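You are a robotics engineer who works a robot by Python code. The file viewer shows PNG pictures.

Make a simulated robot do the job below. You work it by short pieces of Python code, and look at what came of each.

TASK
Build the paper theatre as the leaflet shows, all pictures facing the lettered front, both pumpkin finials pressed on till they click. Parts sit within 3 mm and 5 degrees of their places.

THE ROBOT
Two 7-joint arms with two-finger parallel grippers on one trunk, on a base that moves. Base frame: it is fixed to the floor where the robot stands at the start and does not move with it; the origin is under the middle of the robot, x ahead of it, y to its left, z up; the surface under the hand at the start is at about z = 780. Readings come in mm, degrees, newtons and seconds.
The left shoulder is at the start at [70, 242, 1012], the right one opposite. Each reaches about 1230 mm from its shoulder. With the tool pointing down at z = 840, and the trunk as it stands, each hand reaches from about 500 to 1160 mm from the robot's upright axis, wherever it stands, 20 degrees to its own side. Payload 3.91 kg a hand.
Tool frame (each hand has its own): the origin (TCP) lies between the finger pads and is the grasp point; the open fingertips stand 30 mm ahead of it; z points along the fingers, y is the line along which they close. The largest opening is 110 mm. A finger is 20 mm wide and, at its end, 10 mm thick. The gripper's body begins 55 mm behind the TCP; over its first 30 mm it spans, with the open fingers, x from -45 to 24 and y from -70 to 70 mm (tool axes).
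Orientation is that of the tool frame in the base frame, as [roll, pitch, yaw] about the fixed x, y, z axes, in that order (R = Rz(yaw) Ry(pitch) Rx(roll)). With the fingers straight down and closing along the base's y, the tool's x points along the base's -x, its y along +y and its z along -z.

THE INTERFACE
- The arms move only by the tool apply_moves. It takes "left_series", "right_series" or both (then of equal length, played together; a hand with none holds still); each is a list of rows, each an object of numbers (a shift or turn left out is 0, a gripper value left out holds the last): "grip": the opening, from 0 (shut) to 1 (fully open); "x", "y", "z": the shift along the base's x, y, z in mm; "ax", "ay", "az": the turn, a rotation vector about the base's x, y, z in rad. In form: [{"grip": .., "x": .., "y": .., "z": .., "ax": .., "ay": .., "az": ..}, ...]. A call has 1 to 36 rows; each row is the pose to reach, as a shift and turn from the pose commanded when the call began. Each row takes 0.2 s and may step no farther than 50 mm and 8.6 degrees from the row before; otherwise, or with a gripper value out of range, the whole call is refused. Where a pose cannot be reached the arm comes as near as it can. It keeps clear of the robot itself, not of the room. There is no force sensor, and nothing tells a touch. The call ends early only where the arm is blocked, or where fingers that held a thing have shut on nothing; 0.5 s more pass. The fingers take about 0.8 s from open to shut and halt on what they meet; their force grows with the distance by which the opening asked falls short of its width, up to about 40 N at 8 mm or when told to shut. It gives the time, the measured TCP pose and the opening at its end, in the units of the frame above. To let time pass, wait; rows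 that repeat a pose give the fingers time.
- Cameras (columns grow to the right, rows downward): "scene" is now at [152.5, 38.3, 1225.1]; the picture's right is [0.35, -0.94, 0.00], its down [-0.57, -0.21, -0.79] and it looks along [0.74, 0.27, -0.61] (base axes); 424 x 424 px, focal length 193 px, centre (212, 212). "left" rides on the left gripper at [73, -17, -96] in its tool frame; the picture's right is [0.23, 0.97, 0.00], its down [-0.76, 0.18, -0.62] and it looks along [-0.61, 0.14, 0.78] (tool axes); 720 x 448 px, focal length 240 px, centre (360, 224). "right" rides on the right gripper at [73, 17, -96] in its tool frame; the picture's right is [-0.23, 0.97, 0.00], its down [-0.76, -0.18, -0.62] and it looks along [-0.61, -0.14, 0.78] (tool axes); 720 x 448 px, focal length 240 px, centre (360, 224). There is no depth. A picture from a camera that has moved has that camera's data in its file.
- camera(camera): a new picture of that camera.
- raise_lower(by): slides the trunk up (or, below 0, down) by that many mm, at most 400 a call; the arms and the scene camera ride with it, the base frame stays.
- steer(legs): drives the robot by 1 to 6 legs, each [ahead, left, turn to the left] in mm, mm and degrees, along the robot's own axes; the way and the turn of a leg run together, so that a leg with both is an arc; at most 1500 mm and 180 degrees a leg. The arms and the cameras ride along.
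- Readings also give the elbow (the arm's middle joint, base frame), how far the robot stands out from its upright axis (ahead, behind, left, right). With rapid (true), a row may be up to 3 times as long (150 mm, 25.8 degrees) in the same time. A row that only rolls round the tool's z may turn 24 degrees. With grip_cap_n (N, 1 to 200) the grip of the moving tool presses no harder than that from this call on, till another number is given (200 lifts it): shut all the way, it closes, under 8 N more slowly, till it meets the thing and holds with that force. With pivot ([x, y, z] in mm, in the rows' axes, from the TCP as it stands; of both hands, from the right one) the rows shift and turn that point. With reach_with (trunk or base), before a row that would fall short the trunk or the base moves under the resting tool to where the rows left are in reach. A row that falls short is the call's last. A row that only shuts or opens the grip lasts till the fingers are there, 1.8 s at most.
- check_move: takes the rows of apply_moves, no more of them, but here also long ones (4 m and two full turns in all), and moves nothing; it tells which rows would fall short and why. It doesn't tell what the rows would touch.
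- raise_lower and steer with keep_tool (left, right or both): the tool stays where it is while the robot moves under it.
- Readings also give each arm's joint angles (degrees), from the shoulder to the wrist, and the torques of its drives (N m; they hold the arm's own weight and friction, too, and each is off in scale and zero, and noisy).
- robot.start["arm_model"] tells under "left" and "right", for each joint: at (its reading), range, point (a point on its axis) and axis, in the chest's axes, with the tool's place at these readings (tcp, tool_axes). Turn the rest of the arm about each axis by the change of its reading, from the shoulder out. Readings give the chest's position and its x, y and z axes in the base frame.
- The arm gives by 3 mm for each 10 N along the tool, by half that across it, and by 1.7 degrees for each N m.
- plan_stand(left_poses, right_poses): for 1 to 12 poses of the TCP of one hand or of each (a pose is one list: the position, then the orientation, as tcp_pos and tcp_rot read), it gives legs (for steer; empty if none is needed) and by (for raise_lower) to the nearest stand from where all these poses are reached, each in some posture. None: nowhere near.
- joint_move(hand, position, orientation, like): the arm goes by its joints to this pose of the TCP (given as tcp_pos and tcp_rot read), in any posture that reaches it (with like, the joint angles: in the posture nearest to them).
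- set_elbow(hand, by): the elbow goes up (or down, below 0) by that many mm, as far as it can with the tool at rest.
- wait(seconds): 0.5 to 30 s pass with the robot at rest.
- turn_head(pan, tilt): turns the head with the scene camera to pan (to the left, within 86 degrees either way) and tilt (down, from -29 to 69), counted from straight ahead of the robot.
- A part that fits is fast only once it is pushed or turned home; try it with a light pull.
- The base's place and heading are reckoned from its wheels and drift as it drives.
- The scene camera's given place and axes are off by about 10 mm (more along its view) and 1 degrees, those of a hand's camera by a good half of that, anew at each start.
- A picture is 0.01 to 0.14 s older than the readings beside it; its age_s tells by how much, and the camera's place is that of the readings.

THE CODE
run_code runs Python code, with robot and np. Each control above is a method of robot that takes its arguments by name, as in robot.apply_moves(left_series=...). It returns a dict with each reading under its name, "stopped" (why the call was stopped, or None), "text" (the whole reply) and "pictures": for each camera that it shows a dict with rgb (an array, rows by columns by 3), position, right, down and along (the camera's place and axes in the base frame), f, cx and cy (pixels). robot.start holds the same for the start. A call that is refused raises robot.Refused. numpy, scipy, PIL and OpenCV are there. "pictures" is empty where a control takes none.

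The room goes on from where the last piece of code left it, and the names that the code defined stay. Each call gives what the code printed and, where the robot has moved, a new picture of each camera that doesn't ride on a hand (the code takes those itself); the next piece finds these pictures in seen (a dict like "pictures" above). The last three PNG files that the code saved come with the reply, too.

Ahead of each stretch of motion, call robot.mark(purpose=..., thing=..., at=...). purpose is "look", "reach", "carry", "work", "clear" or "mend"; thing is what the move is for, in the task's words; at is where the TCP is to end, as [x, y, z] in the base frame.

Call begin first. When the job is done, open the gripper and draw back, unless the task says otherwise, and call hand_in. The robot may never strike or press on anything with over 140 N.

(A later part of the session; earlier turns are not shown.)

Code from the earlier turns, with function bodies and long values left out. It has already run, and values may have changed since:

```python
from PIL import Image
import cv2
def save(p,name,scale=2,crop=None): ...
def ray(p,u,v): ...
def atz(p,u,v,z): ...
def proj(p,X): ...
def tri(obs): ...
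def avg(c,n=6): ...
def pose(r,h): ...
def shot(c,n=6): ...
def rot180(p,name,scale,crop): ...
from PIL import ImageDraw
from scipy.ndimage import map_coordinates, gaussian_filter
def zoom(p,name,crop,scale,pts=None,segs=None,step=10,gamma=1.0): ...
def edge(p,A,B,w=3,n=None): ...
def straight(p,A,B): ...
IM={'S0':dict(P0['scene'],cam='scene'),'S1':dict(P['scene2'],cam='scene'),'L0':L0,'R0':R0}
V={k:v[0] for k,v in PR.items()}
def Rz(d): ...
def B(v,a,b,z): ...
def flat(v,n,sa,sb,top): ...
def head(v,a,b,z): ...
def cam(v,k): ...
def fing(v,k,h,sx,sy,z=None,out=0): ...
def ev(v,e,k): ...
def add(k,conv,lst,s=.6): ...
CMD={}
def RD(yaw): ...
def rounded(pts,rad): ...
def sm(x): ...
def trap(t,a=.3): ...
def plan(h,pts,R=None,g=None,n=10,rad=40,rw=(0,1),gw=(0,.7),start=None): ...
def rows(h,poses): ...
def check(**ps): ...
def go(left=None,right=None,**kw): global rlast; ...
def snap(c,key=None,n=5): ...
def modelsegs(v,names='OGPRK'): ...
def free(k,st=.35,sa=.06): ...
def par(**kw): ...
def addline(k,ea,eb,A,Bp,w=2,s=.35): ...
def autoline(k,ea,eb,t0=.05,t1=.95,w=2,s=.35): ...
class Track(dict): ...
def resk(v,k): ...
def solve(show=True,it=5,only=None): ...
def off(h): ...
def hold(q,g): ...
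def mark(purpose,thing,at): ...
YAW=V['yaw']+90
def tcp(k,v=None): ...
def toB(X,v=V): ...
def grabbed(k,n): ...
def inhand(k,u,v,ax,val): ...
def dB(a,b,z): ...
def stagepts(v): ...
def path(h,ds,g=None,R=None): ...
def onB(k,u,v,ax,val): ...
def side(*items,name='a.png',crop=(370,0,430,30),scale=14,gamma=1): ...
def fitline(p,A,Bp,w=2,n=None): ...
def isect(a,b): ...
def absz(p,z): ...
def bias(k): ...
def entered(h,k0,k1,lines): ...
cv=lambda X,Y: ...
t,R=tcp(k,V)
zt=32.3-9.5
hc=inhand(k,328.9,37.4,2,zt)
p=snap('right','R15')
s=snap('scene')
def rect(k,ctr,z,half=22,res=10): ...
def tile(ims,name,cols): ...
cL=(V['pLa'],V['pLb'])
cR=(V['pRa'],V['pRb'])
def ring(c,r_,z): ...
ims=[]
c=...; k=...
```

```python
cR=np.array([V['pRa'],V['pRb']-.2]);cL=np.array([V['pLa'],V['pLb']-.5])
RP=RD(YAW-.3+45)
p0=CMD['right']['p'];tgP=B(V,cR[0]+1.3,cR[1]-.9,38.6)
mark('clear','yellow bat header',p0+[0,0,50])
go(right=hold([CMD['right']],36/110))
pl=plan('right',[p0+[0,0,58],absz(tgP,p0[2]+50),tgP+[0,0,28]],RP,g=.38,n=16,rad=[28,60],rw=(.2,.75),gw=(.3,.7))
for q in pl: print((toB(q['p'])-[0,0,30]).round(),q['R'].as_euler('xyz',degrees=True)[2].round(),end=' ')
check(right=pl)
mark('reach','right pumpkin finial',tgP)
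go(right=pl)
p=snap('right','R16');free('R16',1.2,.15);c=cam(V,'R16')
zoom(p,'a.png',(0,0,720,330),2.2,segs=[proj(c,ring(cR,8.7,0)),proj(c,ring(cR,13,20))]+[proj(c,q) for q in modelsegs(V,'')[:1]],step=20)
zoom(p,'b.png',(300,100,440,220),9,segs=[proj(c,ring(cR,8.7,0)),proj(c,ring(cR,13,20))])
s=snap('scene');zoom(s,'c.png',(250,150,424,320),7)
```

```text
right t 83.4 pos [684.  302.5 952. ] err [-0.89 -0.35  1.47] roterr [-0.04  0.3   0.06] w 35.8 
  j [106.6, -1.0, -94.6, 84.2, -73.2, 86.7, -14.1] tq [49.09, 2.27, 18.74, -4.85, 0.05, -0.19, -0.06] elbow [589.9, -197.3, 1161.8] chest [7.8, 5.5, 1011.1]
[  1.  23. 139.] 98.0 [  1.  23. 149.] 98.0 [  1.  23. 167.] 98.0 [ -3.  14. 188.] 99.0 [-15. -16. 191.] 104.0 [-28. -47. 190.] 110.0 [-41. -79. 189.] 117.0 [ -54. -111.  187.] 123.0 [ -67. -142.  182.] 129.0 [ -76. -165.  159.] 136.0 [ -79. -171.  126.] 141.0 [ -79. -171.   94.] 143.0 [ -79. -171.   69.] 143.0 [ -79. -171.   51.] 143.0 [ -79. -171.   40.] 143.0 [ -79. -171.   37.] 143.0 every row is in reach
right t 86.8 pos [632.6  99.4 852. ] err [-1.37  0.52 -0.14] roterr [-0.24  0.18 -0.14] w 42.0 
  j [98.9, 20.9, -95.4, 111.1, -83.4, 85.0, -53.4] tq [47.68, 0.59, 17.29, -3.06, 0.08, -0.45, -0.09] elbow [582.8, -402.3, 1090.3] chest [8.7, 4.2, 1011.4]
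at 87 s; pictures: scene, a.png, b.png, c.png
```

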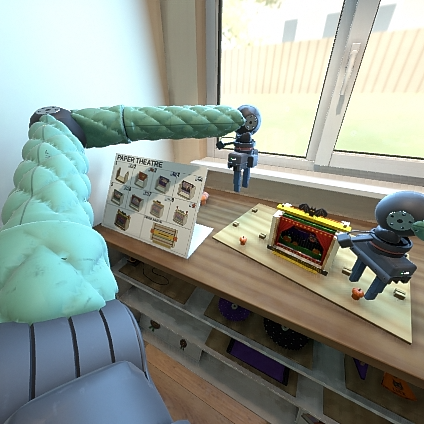

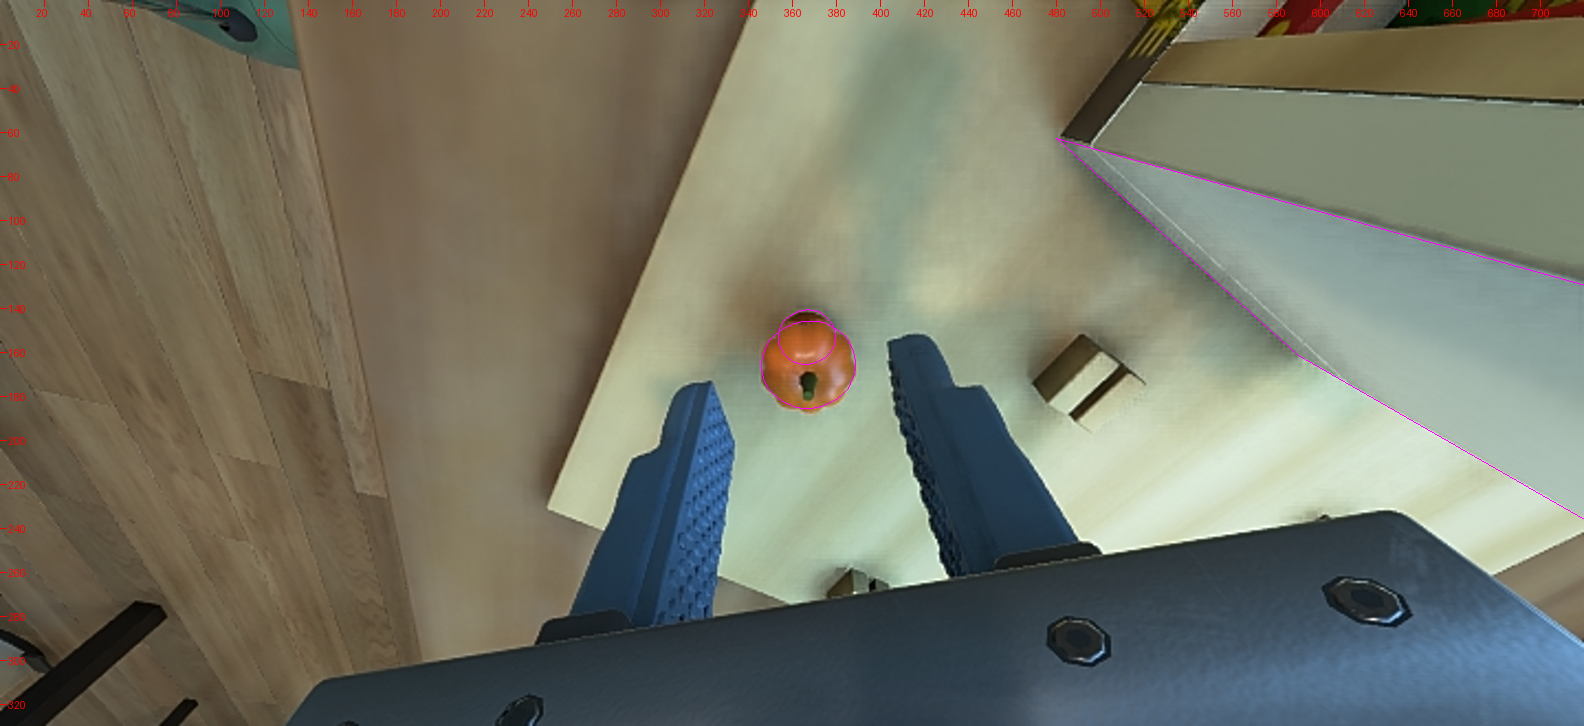

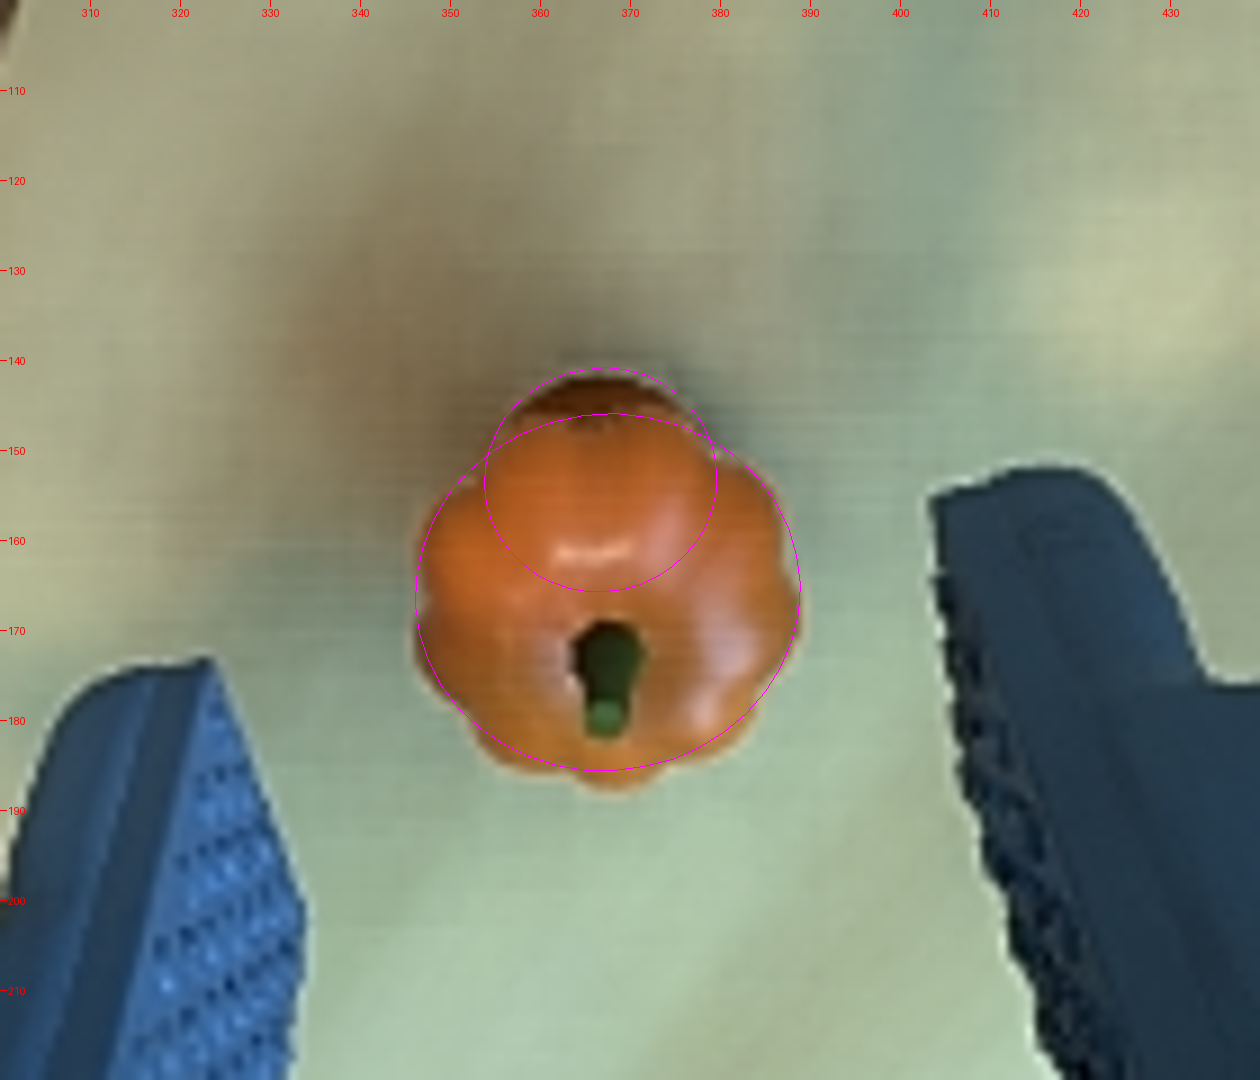

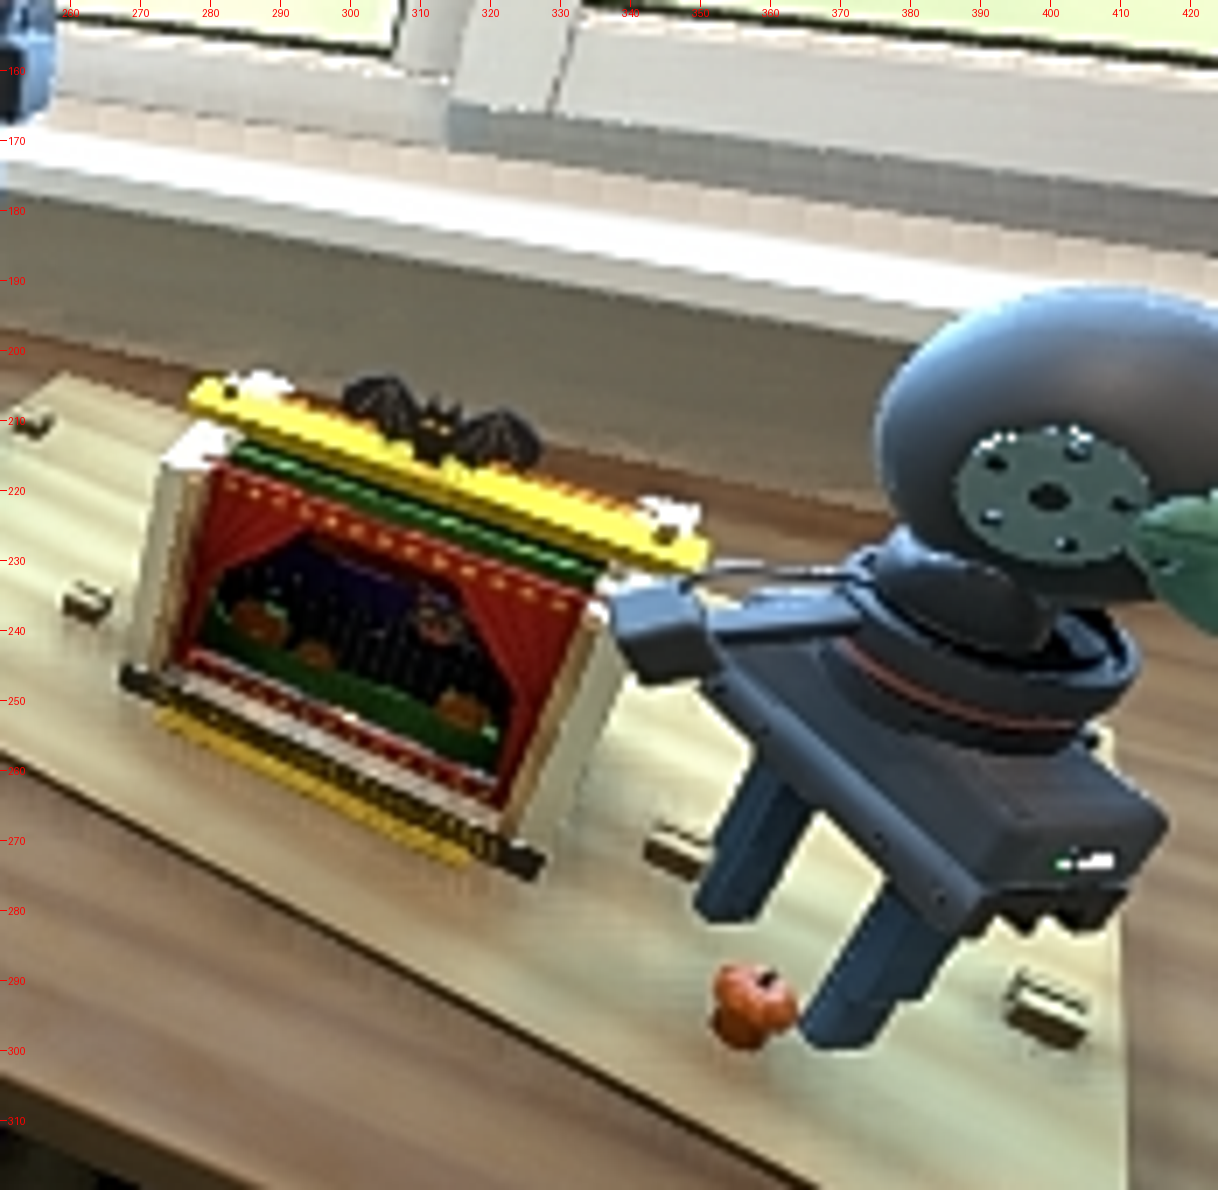

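```python
k='R16'
add(k,lambda X,Y:(X/2.2,Y/2.2),[("B(ba0,bb0,0)",547,508),("B(-SD,-SW,0)",1059,138)],.6)
add(k,lambda X,Y:(300+X/9,100+Y/9),[("B(pRa,pRb,pz)",607,598)],.5)
autoline(k,"B(ba0,-110,0)","B(ba0,-270,0)",.05,.9,3)
autoline(k,"B(-SD,-SW,25)","B(-SD,-SW,110)",.05,.9,3)
solve(only=['p','R16']);bias(k)
t,R=tcp(k,V);q=R.T@(B(V,V['pRa'],V['pRb'],0)-t);print(q)
d=R@np.array([q[0],q[1]+.2,0]);d[2]=-(q[2]-38.5)
pl=plan('right',[CMD['right']['p']+d],g=.32,n=5,gw=(0,1))
go(right=pl+hold(pl,0),grip_cap_n=200)
p=snap('right','R17');free('R17',1.2,.15);c=cam(V,'R17')
def tring(k,x,y,r_,z):
    t,R=tcp(k,V);return proj(cam(V,k),np.array([t+R@[x+r_*np.cos(a),y+r_*np.sin(a),z] for a in np.linspace(0,2*np.pi,40)]))
zoom(p,'b.png',(300,110,440,230),9,segs=[tring('R17',0,-.2,8.5,38.5),tring('R17',0,-.2,13,18.5)])
print(toB(CMD['right']['p']))
```

```text
pLa=-90.24±0.4 pLb=170.77±0.4 pRa=-80.20±0.3 pRb=-169.77±0.3 pz=20.00±0.6 pit=20.09±0.1 R16_dx=0.20±0.6 R16_ax=-0.02±0.1 R16_dy=-0.03±0.5 R16_ay=0.04±0.1 R16_dz=-0.40±0.6 R16_az=0.01±0.1
  out S0 F('O',-1,-1,0) [1.4 0.6]
rms 0.5024845077968773
R16 vis-cmd [-2.4  0.5 -0.3] [-0.4   0.22 -0.11]
[-2.02643151e-02  1.64678255e+00  6.63194244e+01]
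right t 88.6 pos [633.6  99.2 824.8] err [-1.5  -1.14  0.48] roterr [-0.22  0.04 -0.04] w 24.0 
  j [97.2, 20.7, -96.7, 111.0, -85.7, 83.7, -53.3] tq [46.36, 0.46, 18.16, -1.03, 0.39, -0.69, -0.35] elbow [586.3, -403.5, 1071.3] chest [8.6, 4.3, 1011.4]
[ -77.40864634 -169.61162058   38.84800718]
at 89 s; pictures: scene, b.png
```

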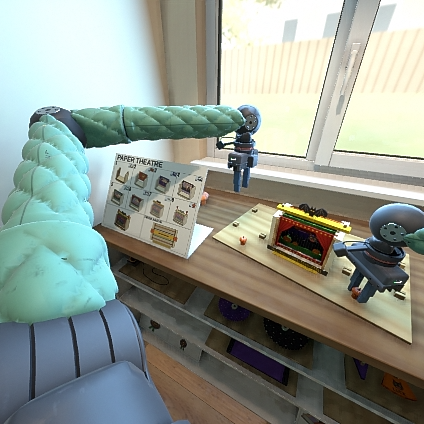

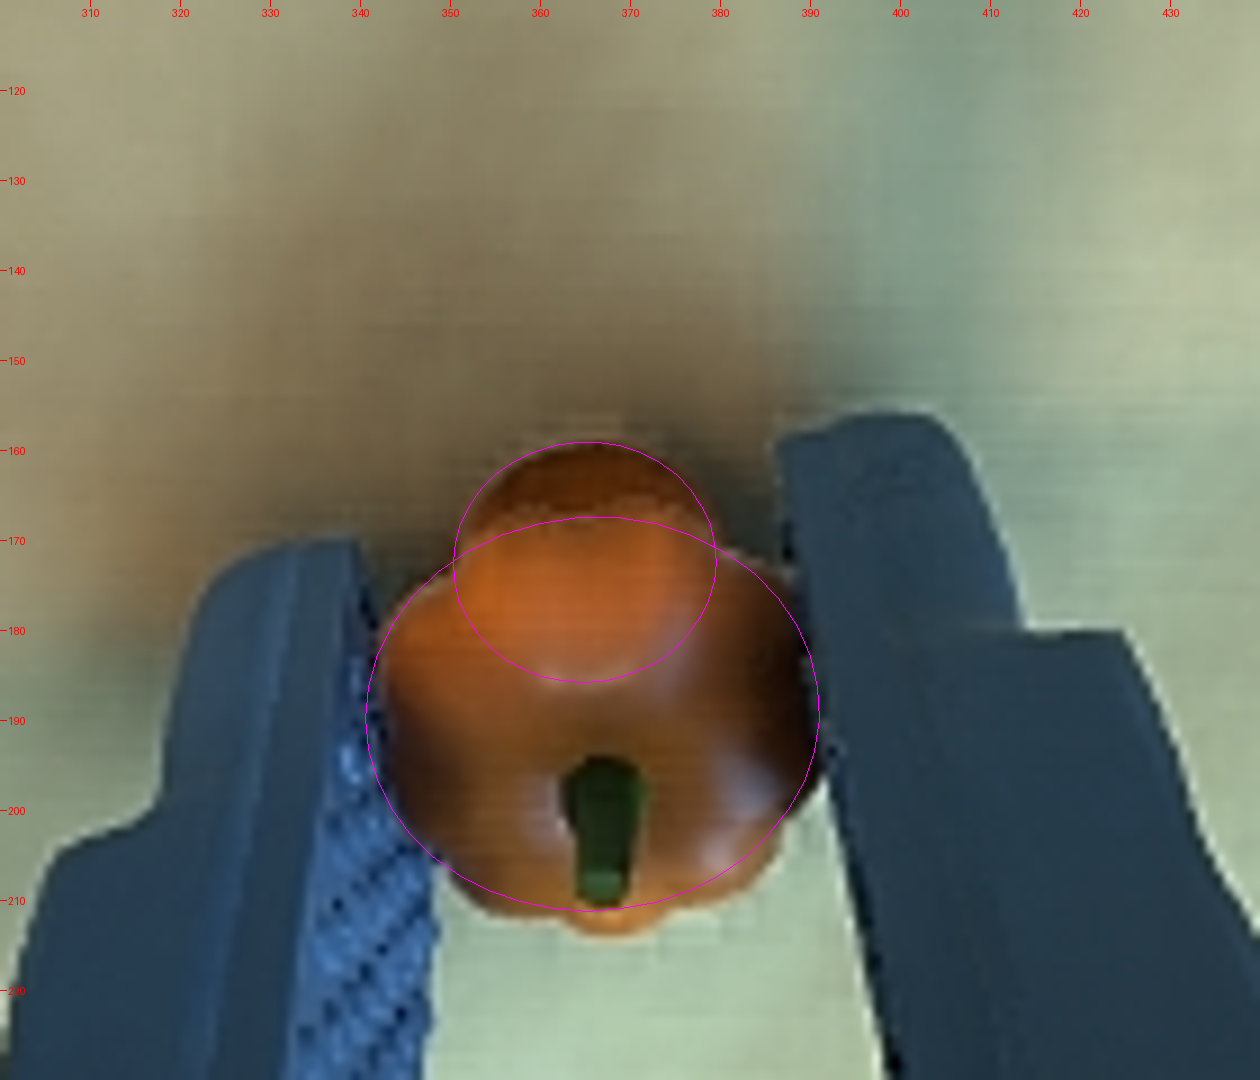

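```python
p0=CMD['right']['p'];ZP=p0[2];tg=absz(B(V,2.2,-V['PB']-.4,0),ZP+156.5)
pl=plan('right',[absz(p0,ZP+180),absz(tg,ZP+180),tg],n=15,rad=[55,17])
for q in pl: print((toB(q['p'])-[0,0,39]).round(),end=' ')
mark('carry','right pumpkin finial',absz(tg,ZP+142.6))
go(right=pl)
p=snap('right','R18');free('R18',1.2,.15);c=cam(V,'R18')
zoom(p,'a.png',(130,0,620,310),3.2,pts=proj(c,stagepts(V)))
zoom(p,'b.png',(300,110,440,230),9,segs=[tring('R18',0,-.2,8.5,38.5),proj(c,ring((0,-V['PB']),4,142.6))])
s=snap('scene');zoom(s,'c.png',(300,170,390,260),12)
```

```text
[ -77. -170.    3.] [ -77. -170.   12.] [ -77. -170.   27.] [ -77. -170.   49.] [ -77. -170.   76.] [ -77. -170.  103.] [ -77. -169.  131.] [ -72. -164.  157.] [ -58. -150.  175.] [ -39. -131.  180.] [ -20. -111.  180.] [ -5. -96. 179.] [  2. -89. 169.] [  2. -89. 159.] [  2. -89. 156.] right t 92.1 pos [700.8 193.6 981.8] err [-1.34  1.52  0.98] roterr [-0.14 -0.02 -0.04] w 24.0 
  j [105.0, 10.2, -90.0, 92.5, -75.6, 91.8, -60.4] tq [49.04, 0.7, 18.31, -4.63, 0.21, -0.3, 0.17] elbow [590.7, -302.0, 1153.0] chest [10.0, 4.9, 1011.6]
at 92 s; pictures: scene, a.png, b.png, c.png
```

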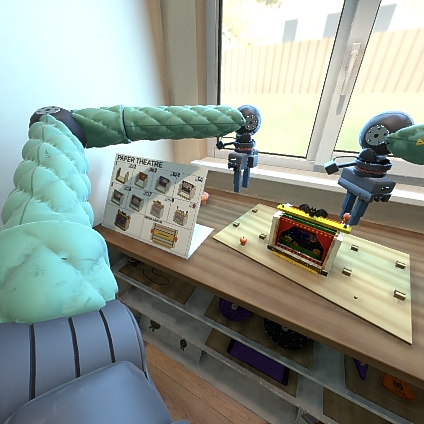

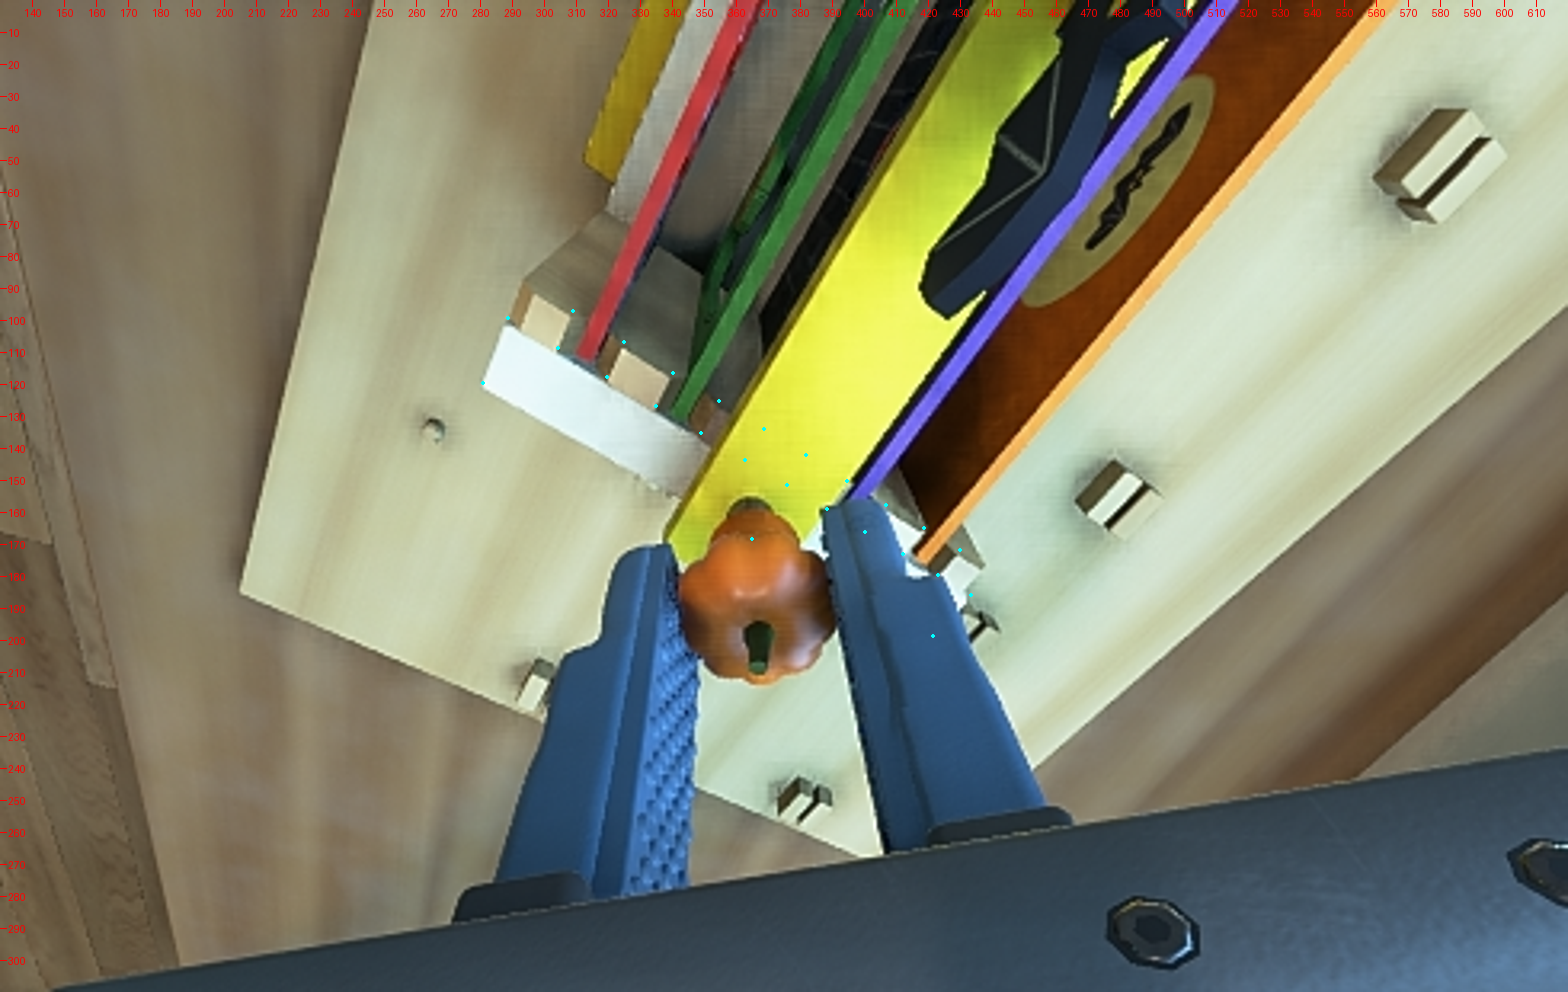

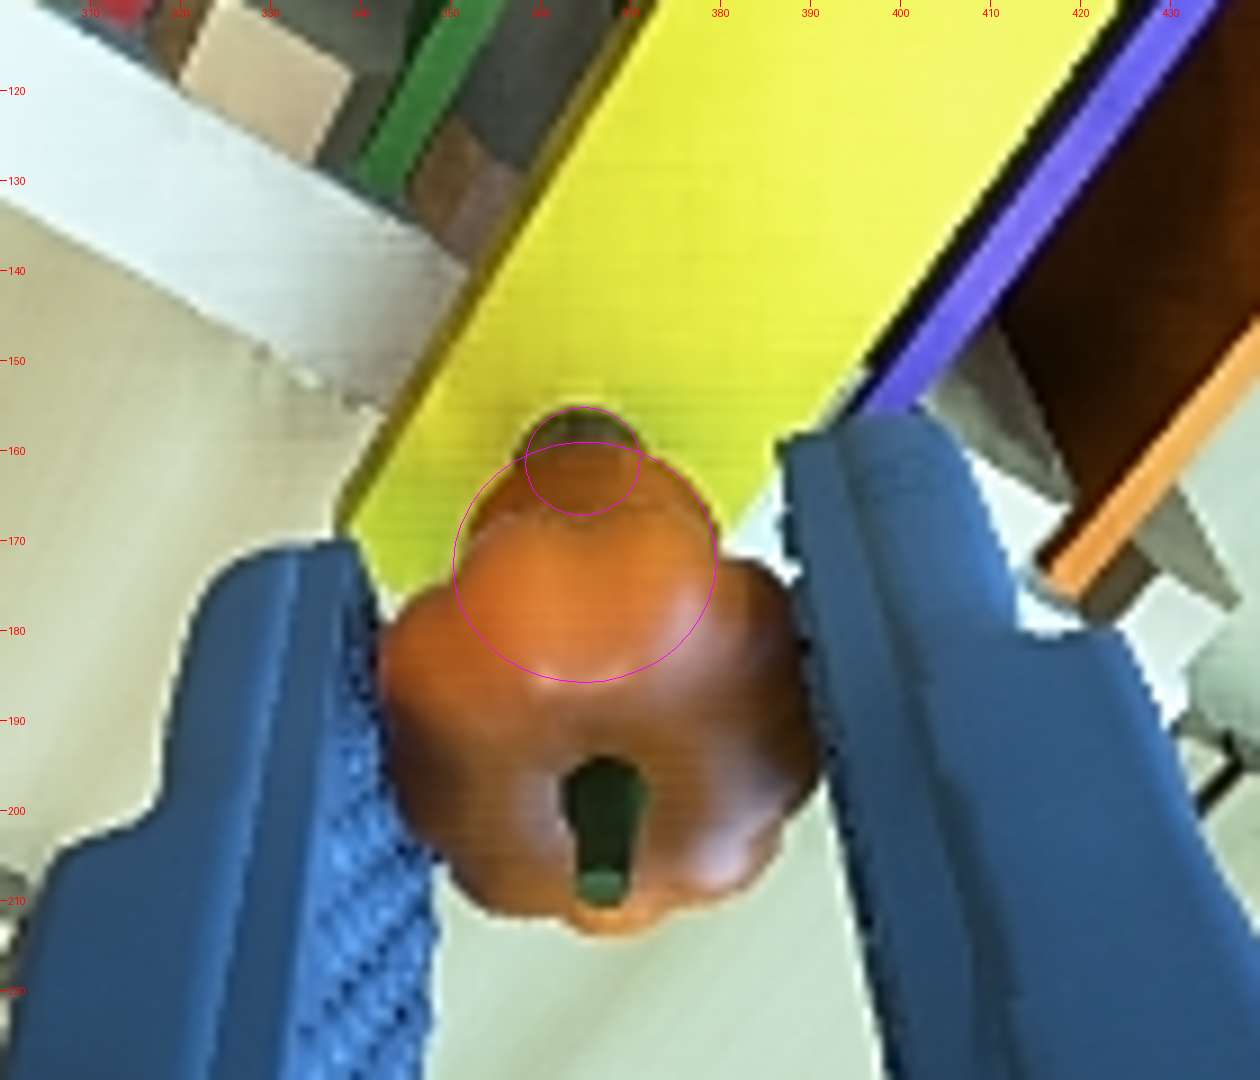

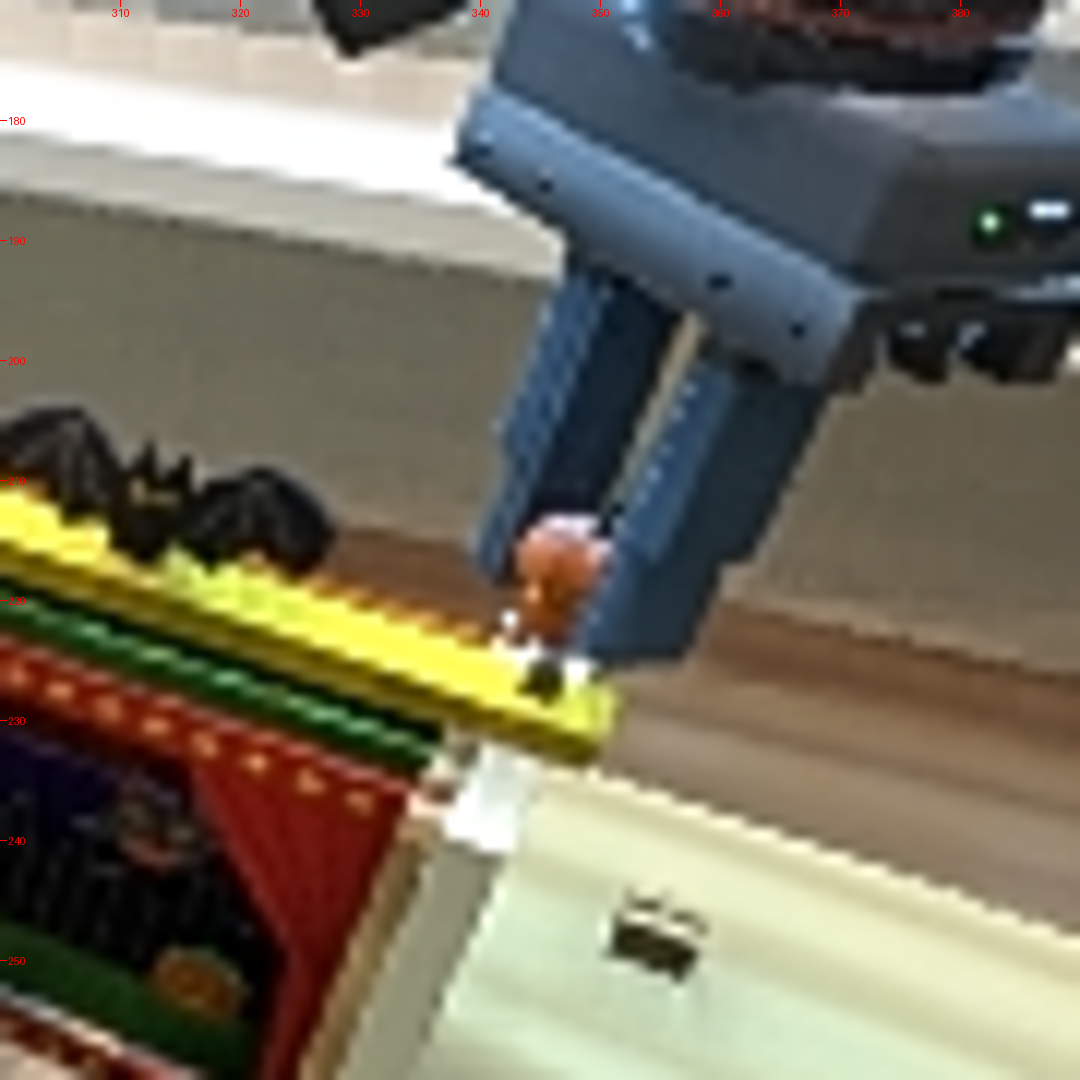

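```python
k='R18'
add(k,lambda X,Y:(130+X/3.2,Y/3.2),[("B(ba0,bb0,0)",239,593),("B(-SD,-SW,SH)",481,386),("B(-SD,-WI,SH)",506,322),("B(-2*pit-FUN,-RI,SH)",571,314)],.5)
add(k,lambda X,Y:(300+X/9,110+Y/9),[("B(-pit-FUN,-RI,SH)",353,73),("B(-pit-FUN,-WI,SH)",310,169),("B(-2*pit+FUN,-WI,SH)",177,90),("B(2*pit+FUN,-RI,SH)",1162,573)],.4)
autoline(k,"B(ba0,-60,0)","B(ba0,-270,0)",.05,.9,3)
autoline(k,"B(ba1,-60,0)","B(ba1,-270,0)",.05,.8,3)
autoline(k,"B(-SD,-SW,SH)","B(-25,-SW,SH)",.1,.9,2.5)
solve(only=['P','R18']);bias(k)
t,R=tcp(k,V);cb=toB(t+R@[0,-.1,38.5]);print('base',cb)
print('header top edges',onB(k,300+1000/9,110+165/9,2,142.6),onB(k,300+560/9,110+165/9,2,142.6))
zoom(IM[k],'b.png',(330,140,400,200),15,segs=[tring('R18',0,-.1,8.5,38.5),proj(cam(V,k),ring((0,-V['PB']),4,142.6))])
```

```text
PB=88.15±0.1 PH=152.64±0.5 Pa=150.89±0.4 Pb=-0.12±0.3 Py=0.07±0.2 Pl=-0.08±0.2 R18_dx=-0.17±0.5 R18_ax=0.00±0.1 R18_dy=0.73±0.5 R18_ay=0.04±0.1 R18_dz=-0.14±0.5 R18_az=0.05±0.1
  out S0 F('O',-1,-1,0) [1.4 0.6]
rms 0.5091238153837144
R18 vis-cmd [-2.1  1.   0.5] [-0.2  -0.02 -0.1 ]
base [ 4.67430942e-02 -8.77280576e+01  1.57354285e+02]
header top edges [ 12.02 -56.21 142.6 ] [-12.08 -70.78 142.6 ]
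at 92 s; pictures: b.png
```

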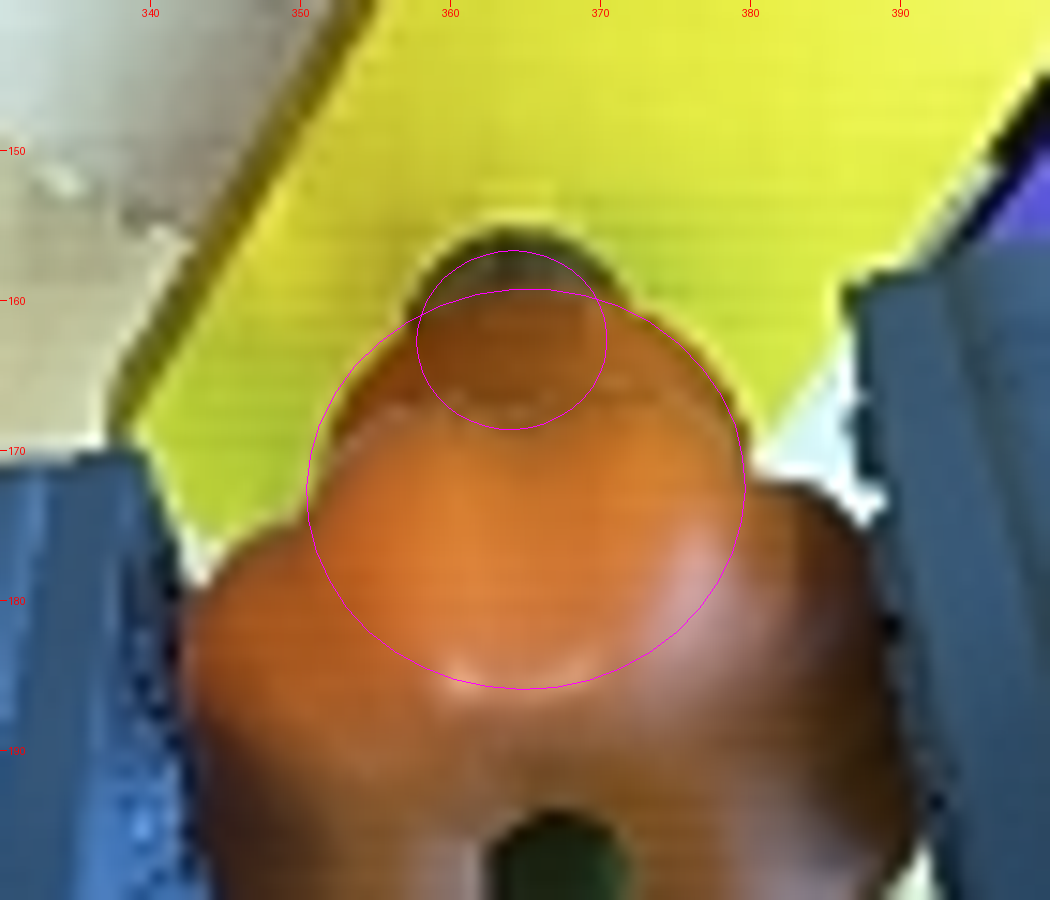

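```python
HOV=CMD['right']['p']+dB(-.2,-.55,0)
mark('work','right pumpkin finial',HOV+[0,0,-14.75])
go(right=path('right',[(-.2,-.55,z) for z in(-1.5,-5,-9,-13,-16.5,-19.5,-21.75)]))
def vis(k,k0,lines,only=None):
    for l in lines: autoline(k,*l)
    solve(show=False);bias(k)
LR=[("B(ba0,-60,0)","B(ba0,-270,0)",.05,.9,3),("B(ba1,-60,0)","B(ba1,-270,0)",.05,.7,3),("B(ba0,bb0,0)","B(-30,bb0,0)",.05,.9,3),("B(-SD,-SW,SH)","B(-25,-SW,SH)",.1,.9,3),("B(-SD,-SW,SH)","B(-SD,-WI,SH)",.2,.8,3.5),("B(12,-45,142.6)","B(12,-70,142.6)",.1,.9,2.5)]
p=snap('right','R19');free('R19',1.2,.15);vis('R19','R18',LR)
t,R=tcp('R19',V);print('base',toB(t+R@[0,-.1,38.5]))
zoom(p,'a.png',(130,0,620,310),3.2,pts=proj(cam(V,'R19'),stagepts(V)))
side(IM['R18'],IM['R19'],crop=(325,140,405,225),scale=10,name='b.png')
s=snap('scene');zoom(s,'c.png',(300,170,390,260),12)
```

```text
right t 93.6 pos [701.4 192.2 966.7] err [-0.62  0.7   7.63] roterr [-0.    0.   -0.14] w 24.0 
  j [104.1, 10.3, -90.5, 92.9, -76.6, 91.1, -60.3] tq [38.91, 0.75, 8.85, -3.08, 0.39, -0.33, -0.13] elbow [592.2, -305.5, 1143.0] chest [6.5, 4.8, 1012.6]
R19 vis-cmd [-2.3  0.5  8. ] [-0.17 -0.13 -0.11]
base [ -0.28033133 -88.78898138 142.97092869]
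at 94 s; pictures: scene, t.png, b.png, c.png
```

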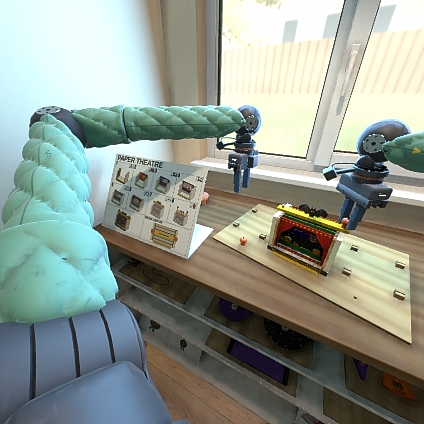

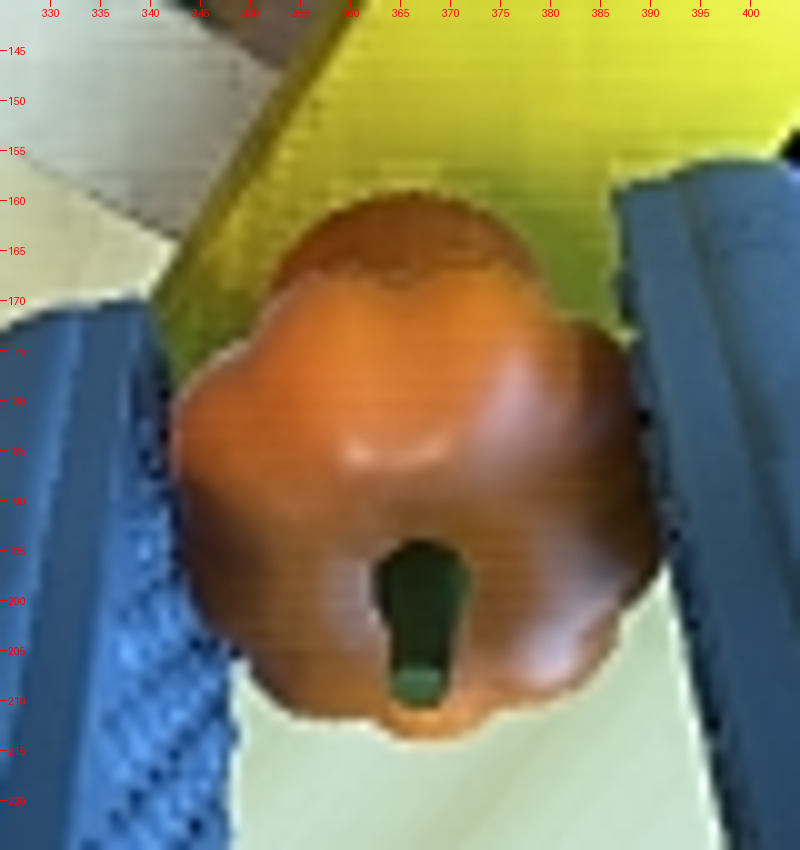

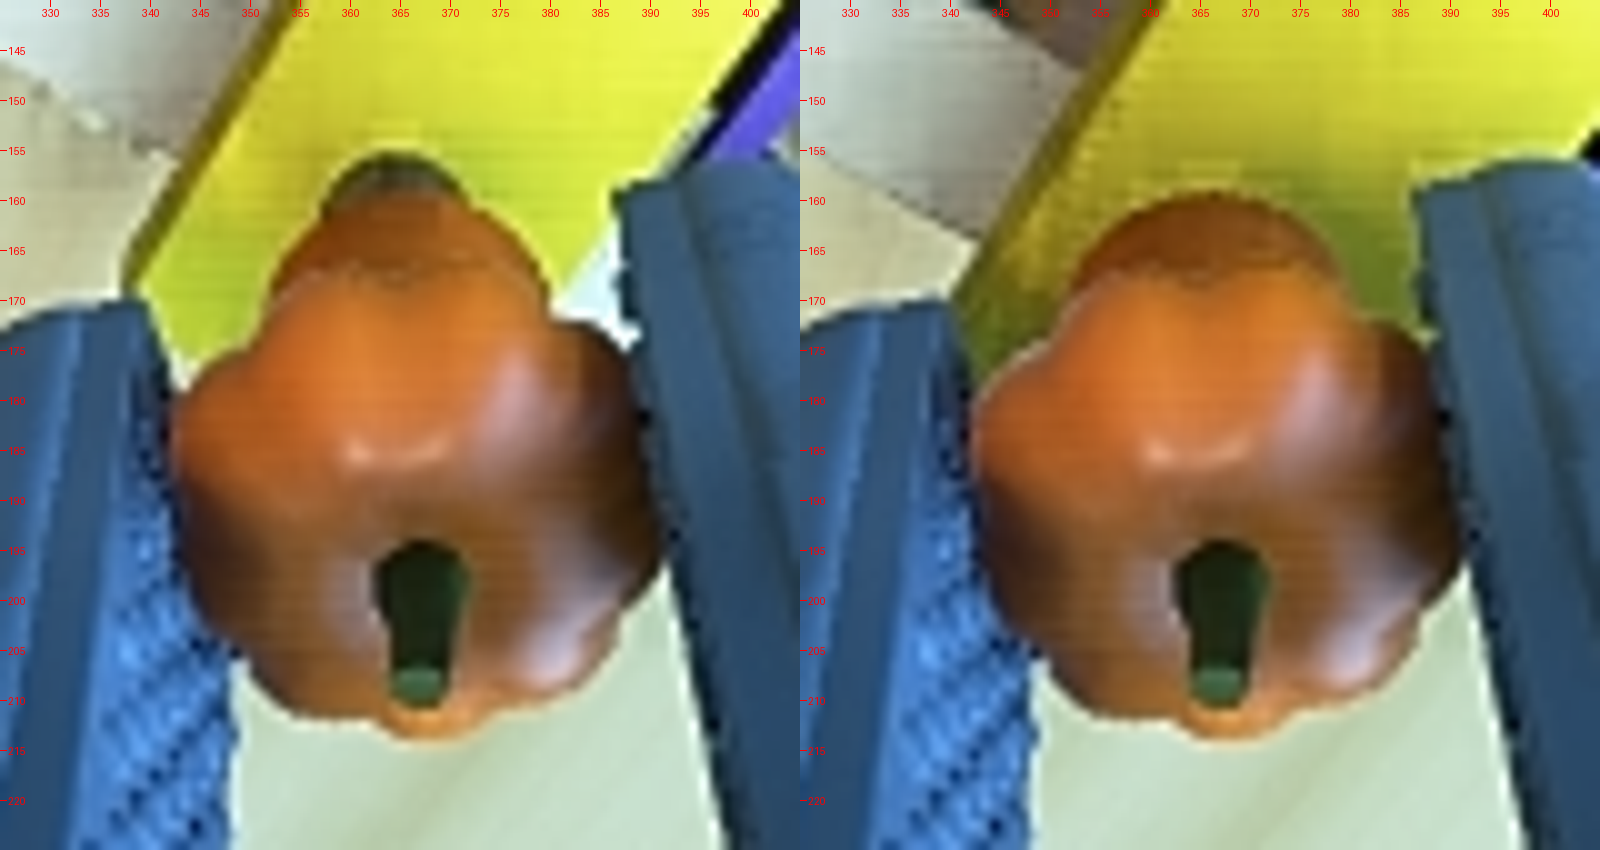

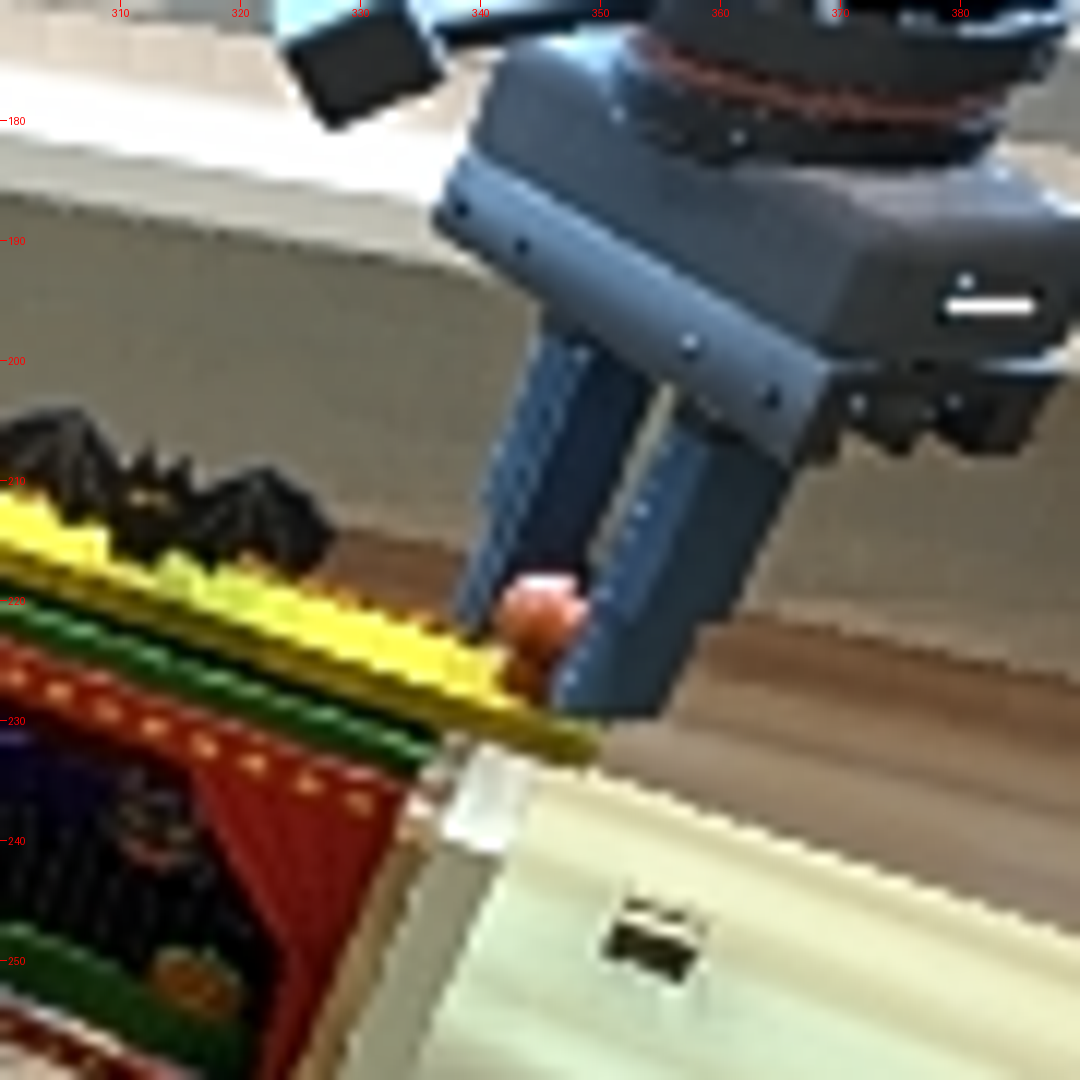

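```python
go(right=path('right',[(0,0,z) for z in(4,8,10)]))
p=snap('right','R20');free('R20',1.2,.15);vis('R20','R18',LR)
t,R=tcp('R20',V);print('base',toB(t+R@[0,-.1,38.5]))
def flow(k0,k1,pts,win=21):
    g=lambda k:cv2.cvtColor(np.clip(IM[k]['rgb'],0,255).astype(np.uint8),cv2.COLOR_RGB2GRAY)
    pts=np.float32(pts).reshape(-1,1,2);q,st,er=cv2.calcOpticalFlowPyrLK(g(k0),g(k1),pts,None,winSize=(win,win),maxLevel=1)
    return (q-pts).reshape(-1,2).round(2).tolist()
c=cam(V,'R19');W=np.array([B(V,-55,-88,133),B(V,-25,-78,133),B(V,0,-38,160),B(V,V['ba0'],V['bb0'],0)])
print('seen',flow('R19','R20',np.r_[proj(c,W),[[367,203]]]),'\nif 2.5 mm up',(proj(c,W-[0,0,2.5])-proj(c,W)).round(2).tolist())
side(IM['R19'],IM['R20'],crop=(260,60,460,230),scale=4.3,name='b.png')
```

```text
right t 94.5 pos [701.9 192.3 967. ] err [-0.12  0.8  -2.07] roterr [-0.14 -0.02 -0.14] w 24.0 
  j [104.2, 10.4, -90.4, 93.0, -76.4, 91.2, -60.2] tq [55.22, 1.92, 20.69, -5.39, 0.19, 0.2, 0.0] elbow [590.9, -301.5, 1142.5] chest [10.0, 4.4, 1011.2]
R20 vis-cmd [-2.2  0.6 -1.7] [-0.23 -0.07 -0.1 ]
base [ -0.20745289 -88.73893092 143.19361102]
seen [[-0.03999999910593033, 0.2199999988079071], [0.0, -0.019999999552965164], [-0.17000000178813934, -0.25], [0.10999999940395355, -0.5099999904632568], [0.0, -0.029999999329447746]] 
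if 2.5 mm up [[1.17, -1.27], [0.29, -1.42], [-1.42, -1.28], [0.99, -1.0]]
at 95 s; pictures: scene, t.png, b.png
```

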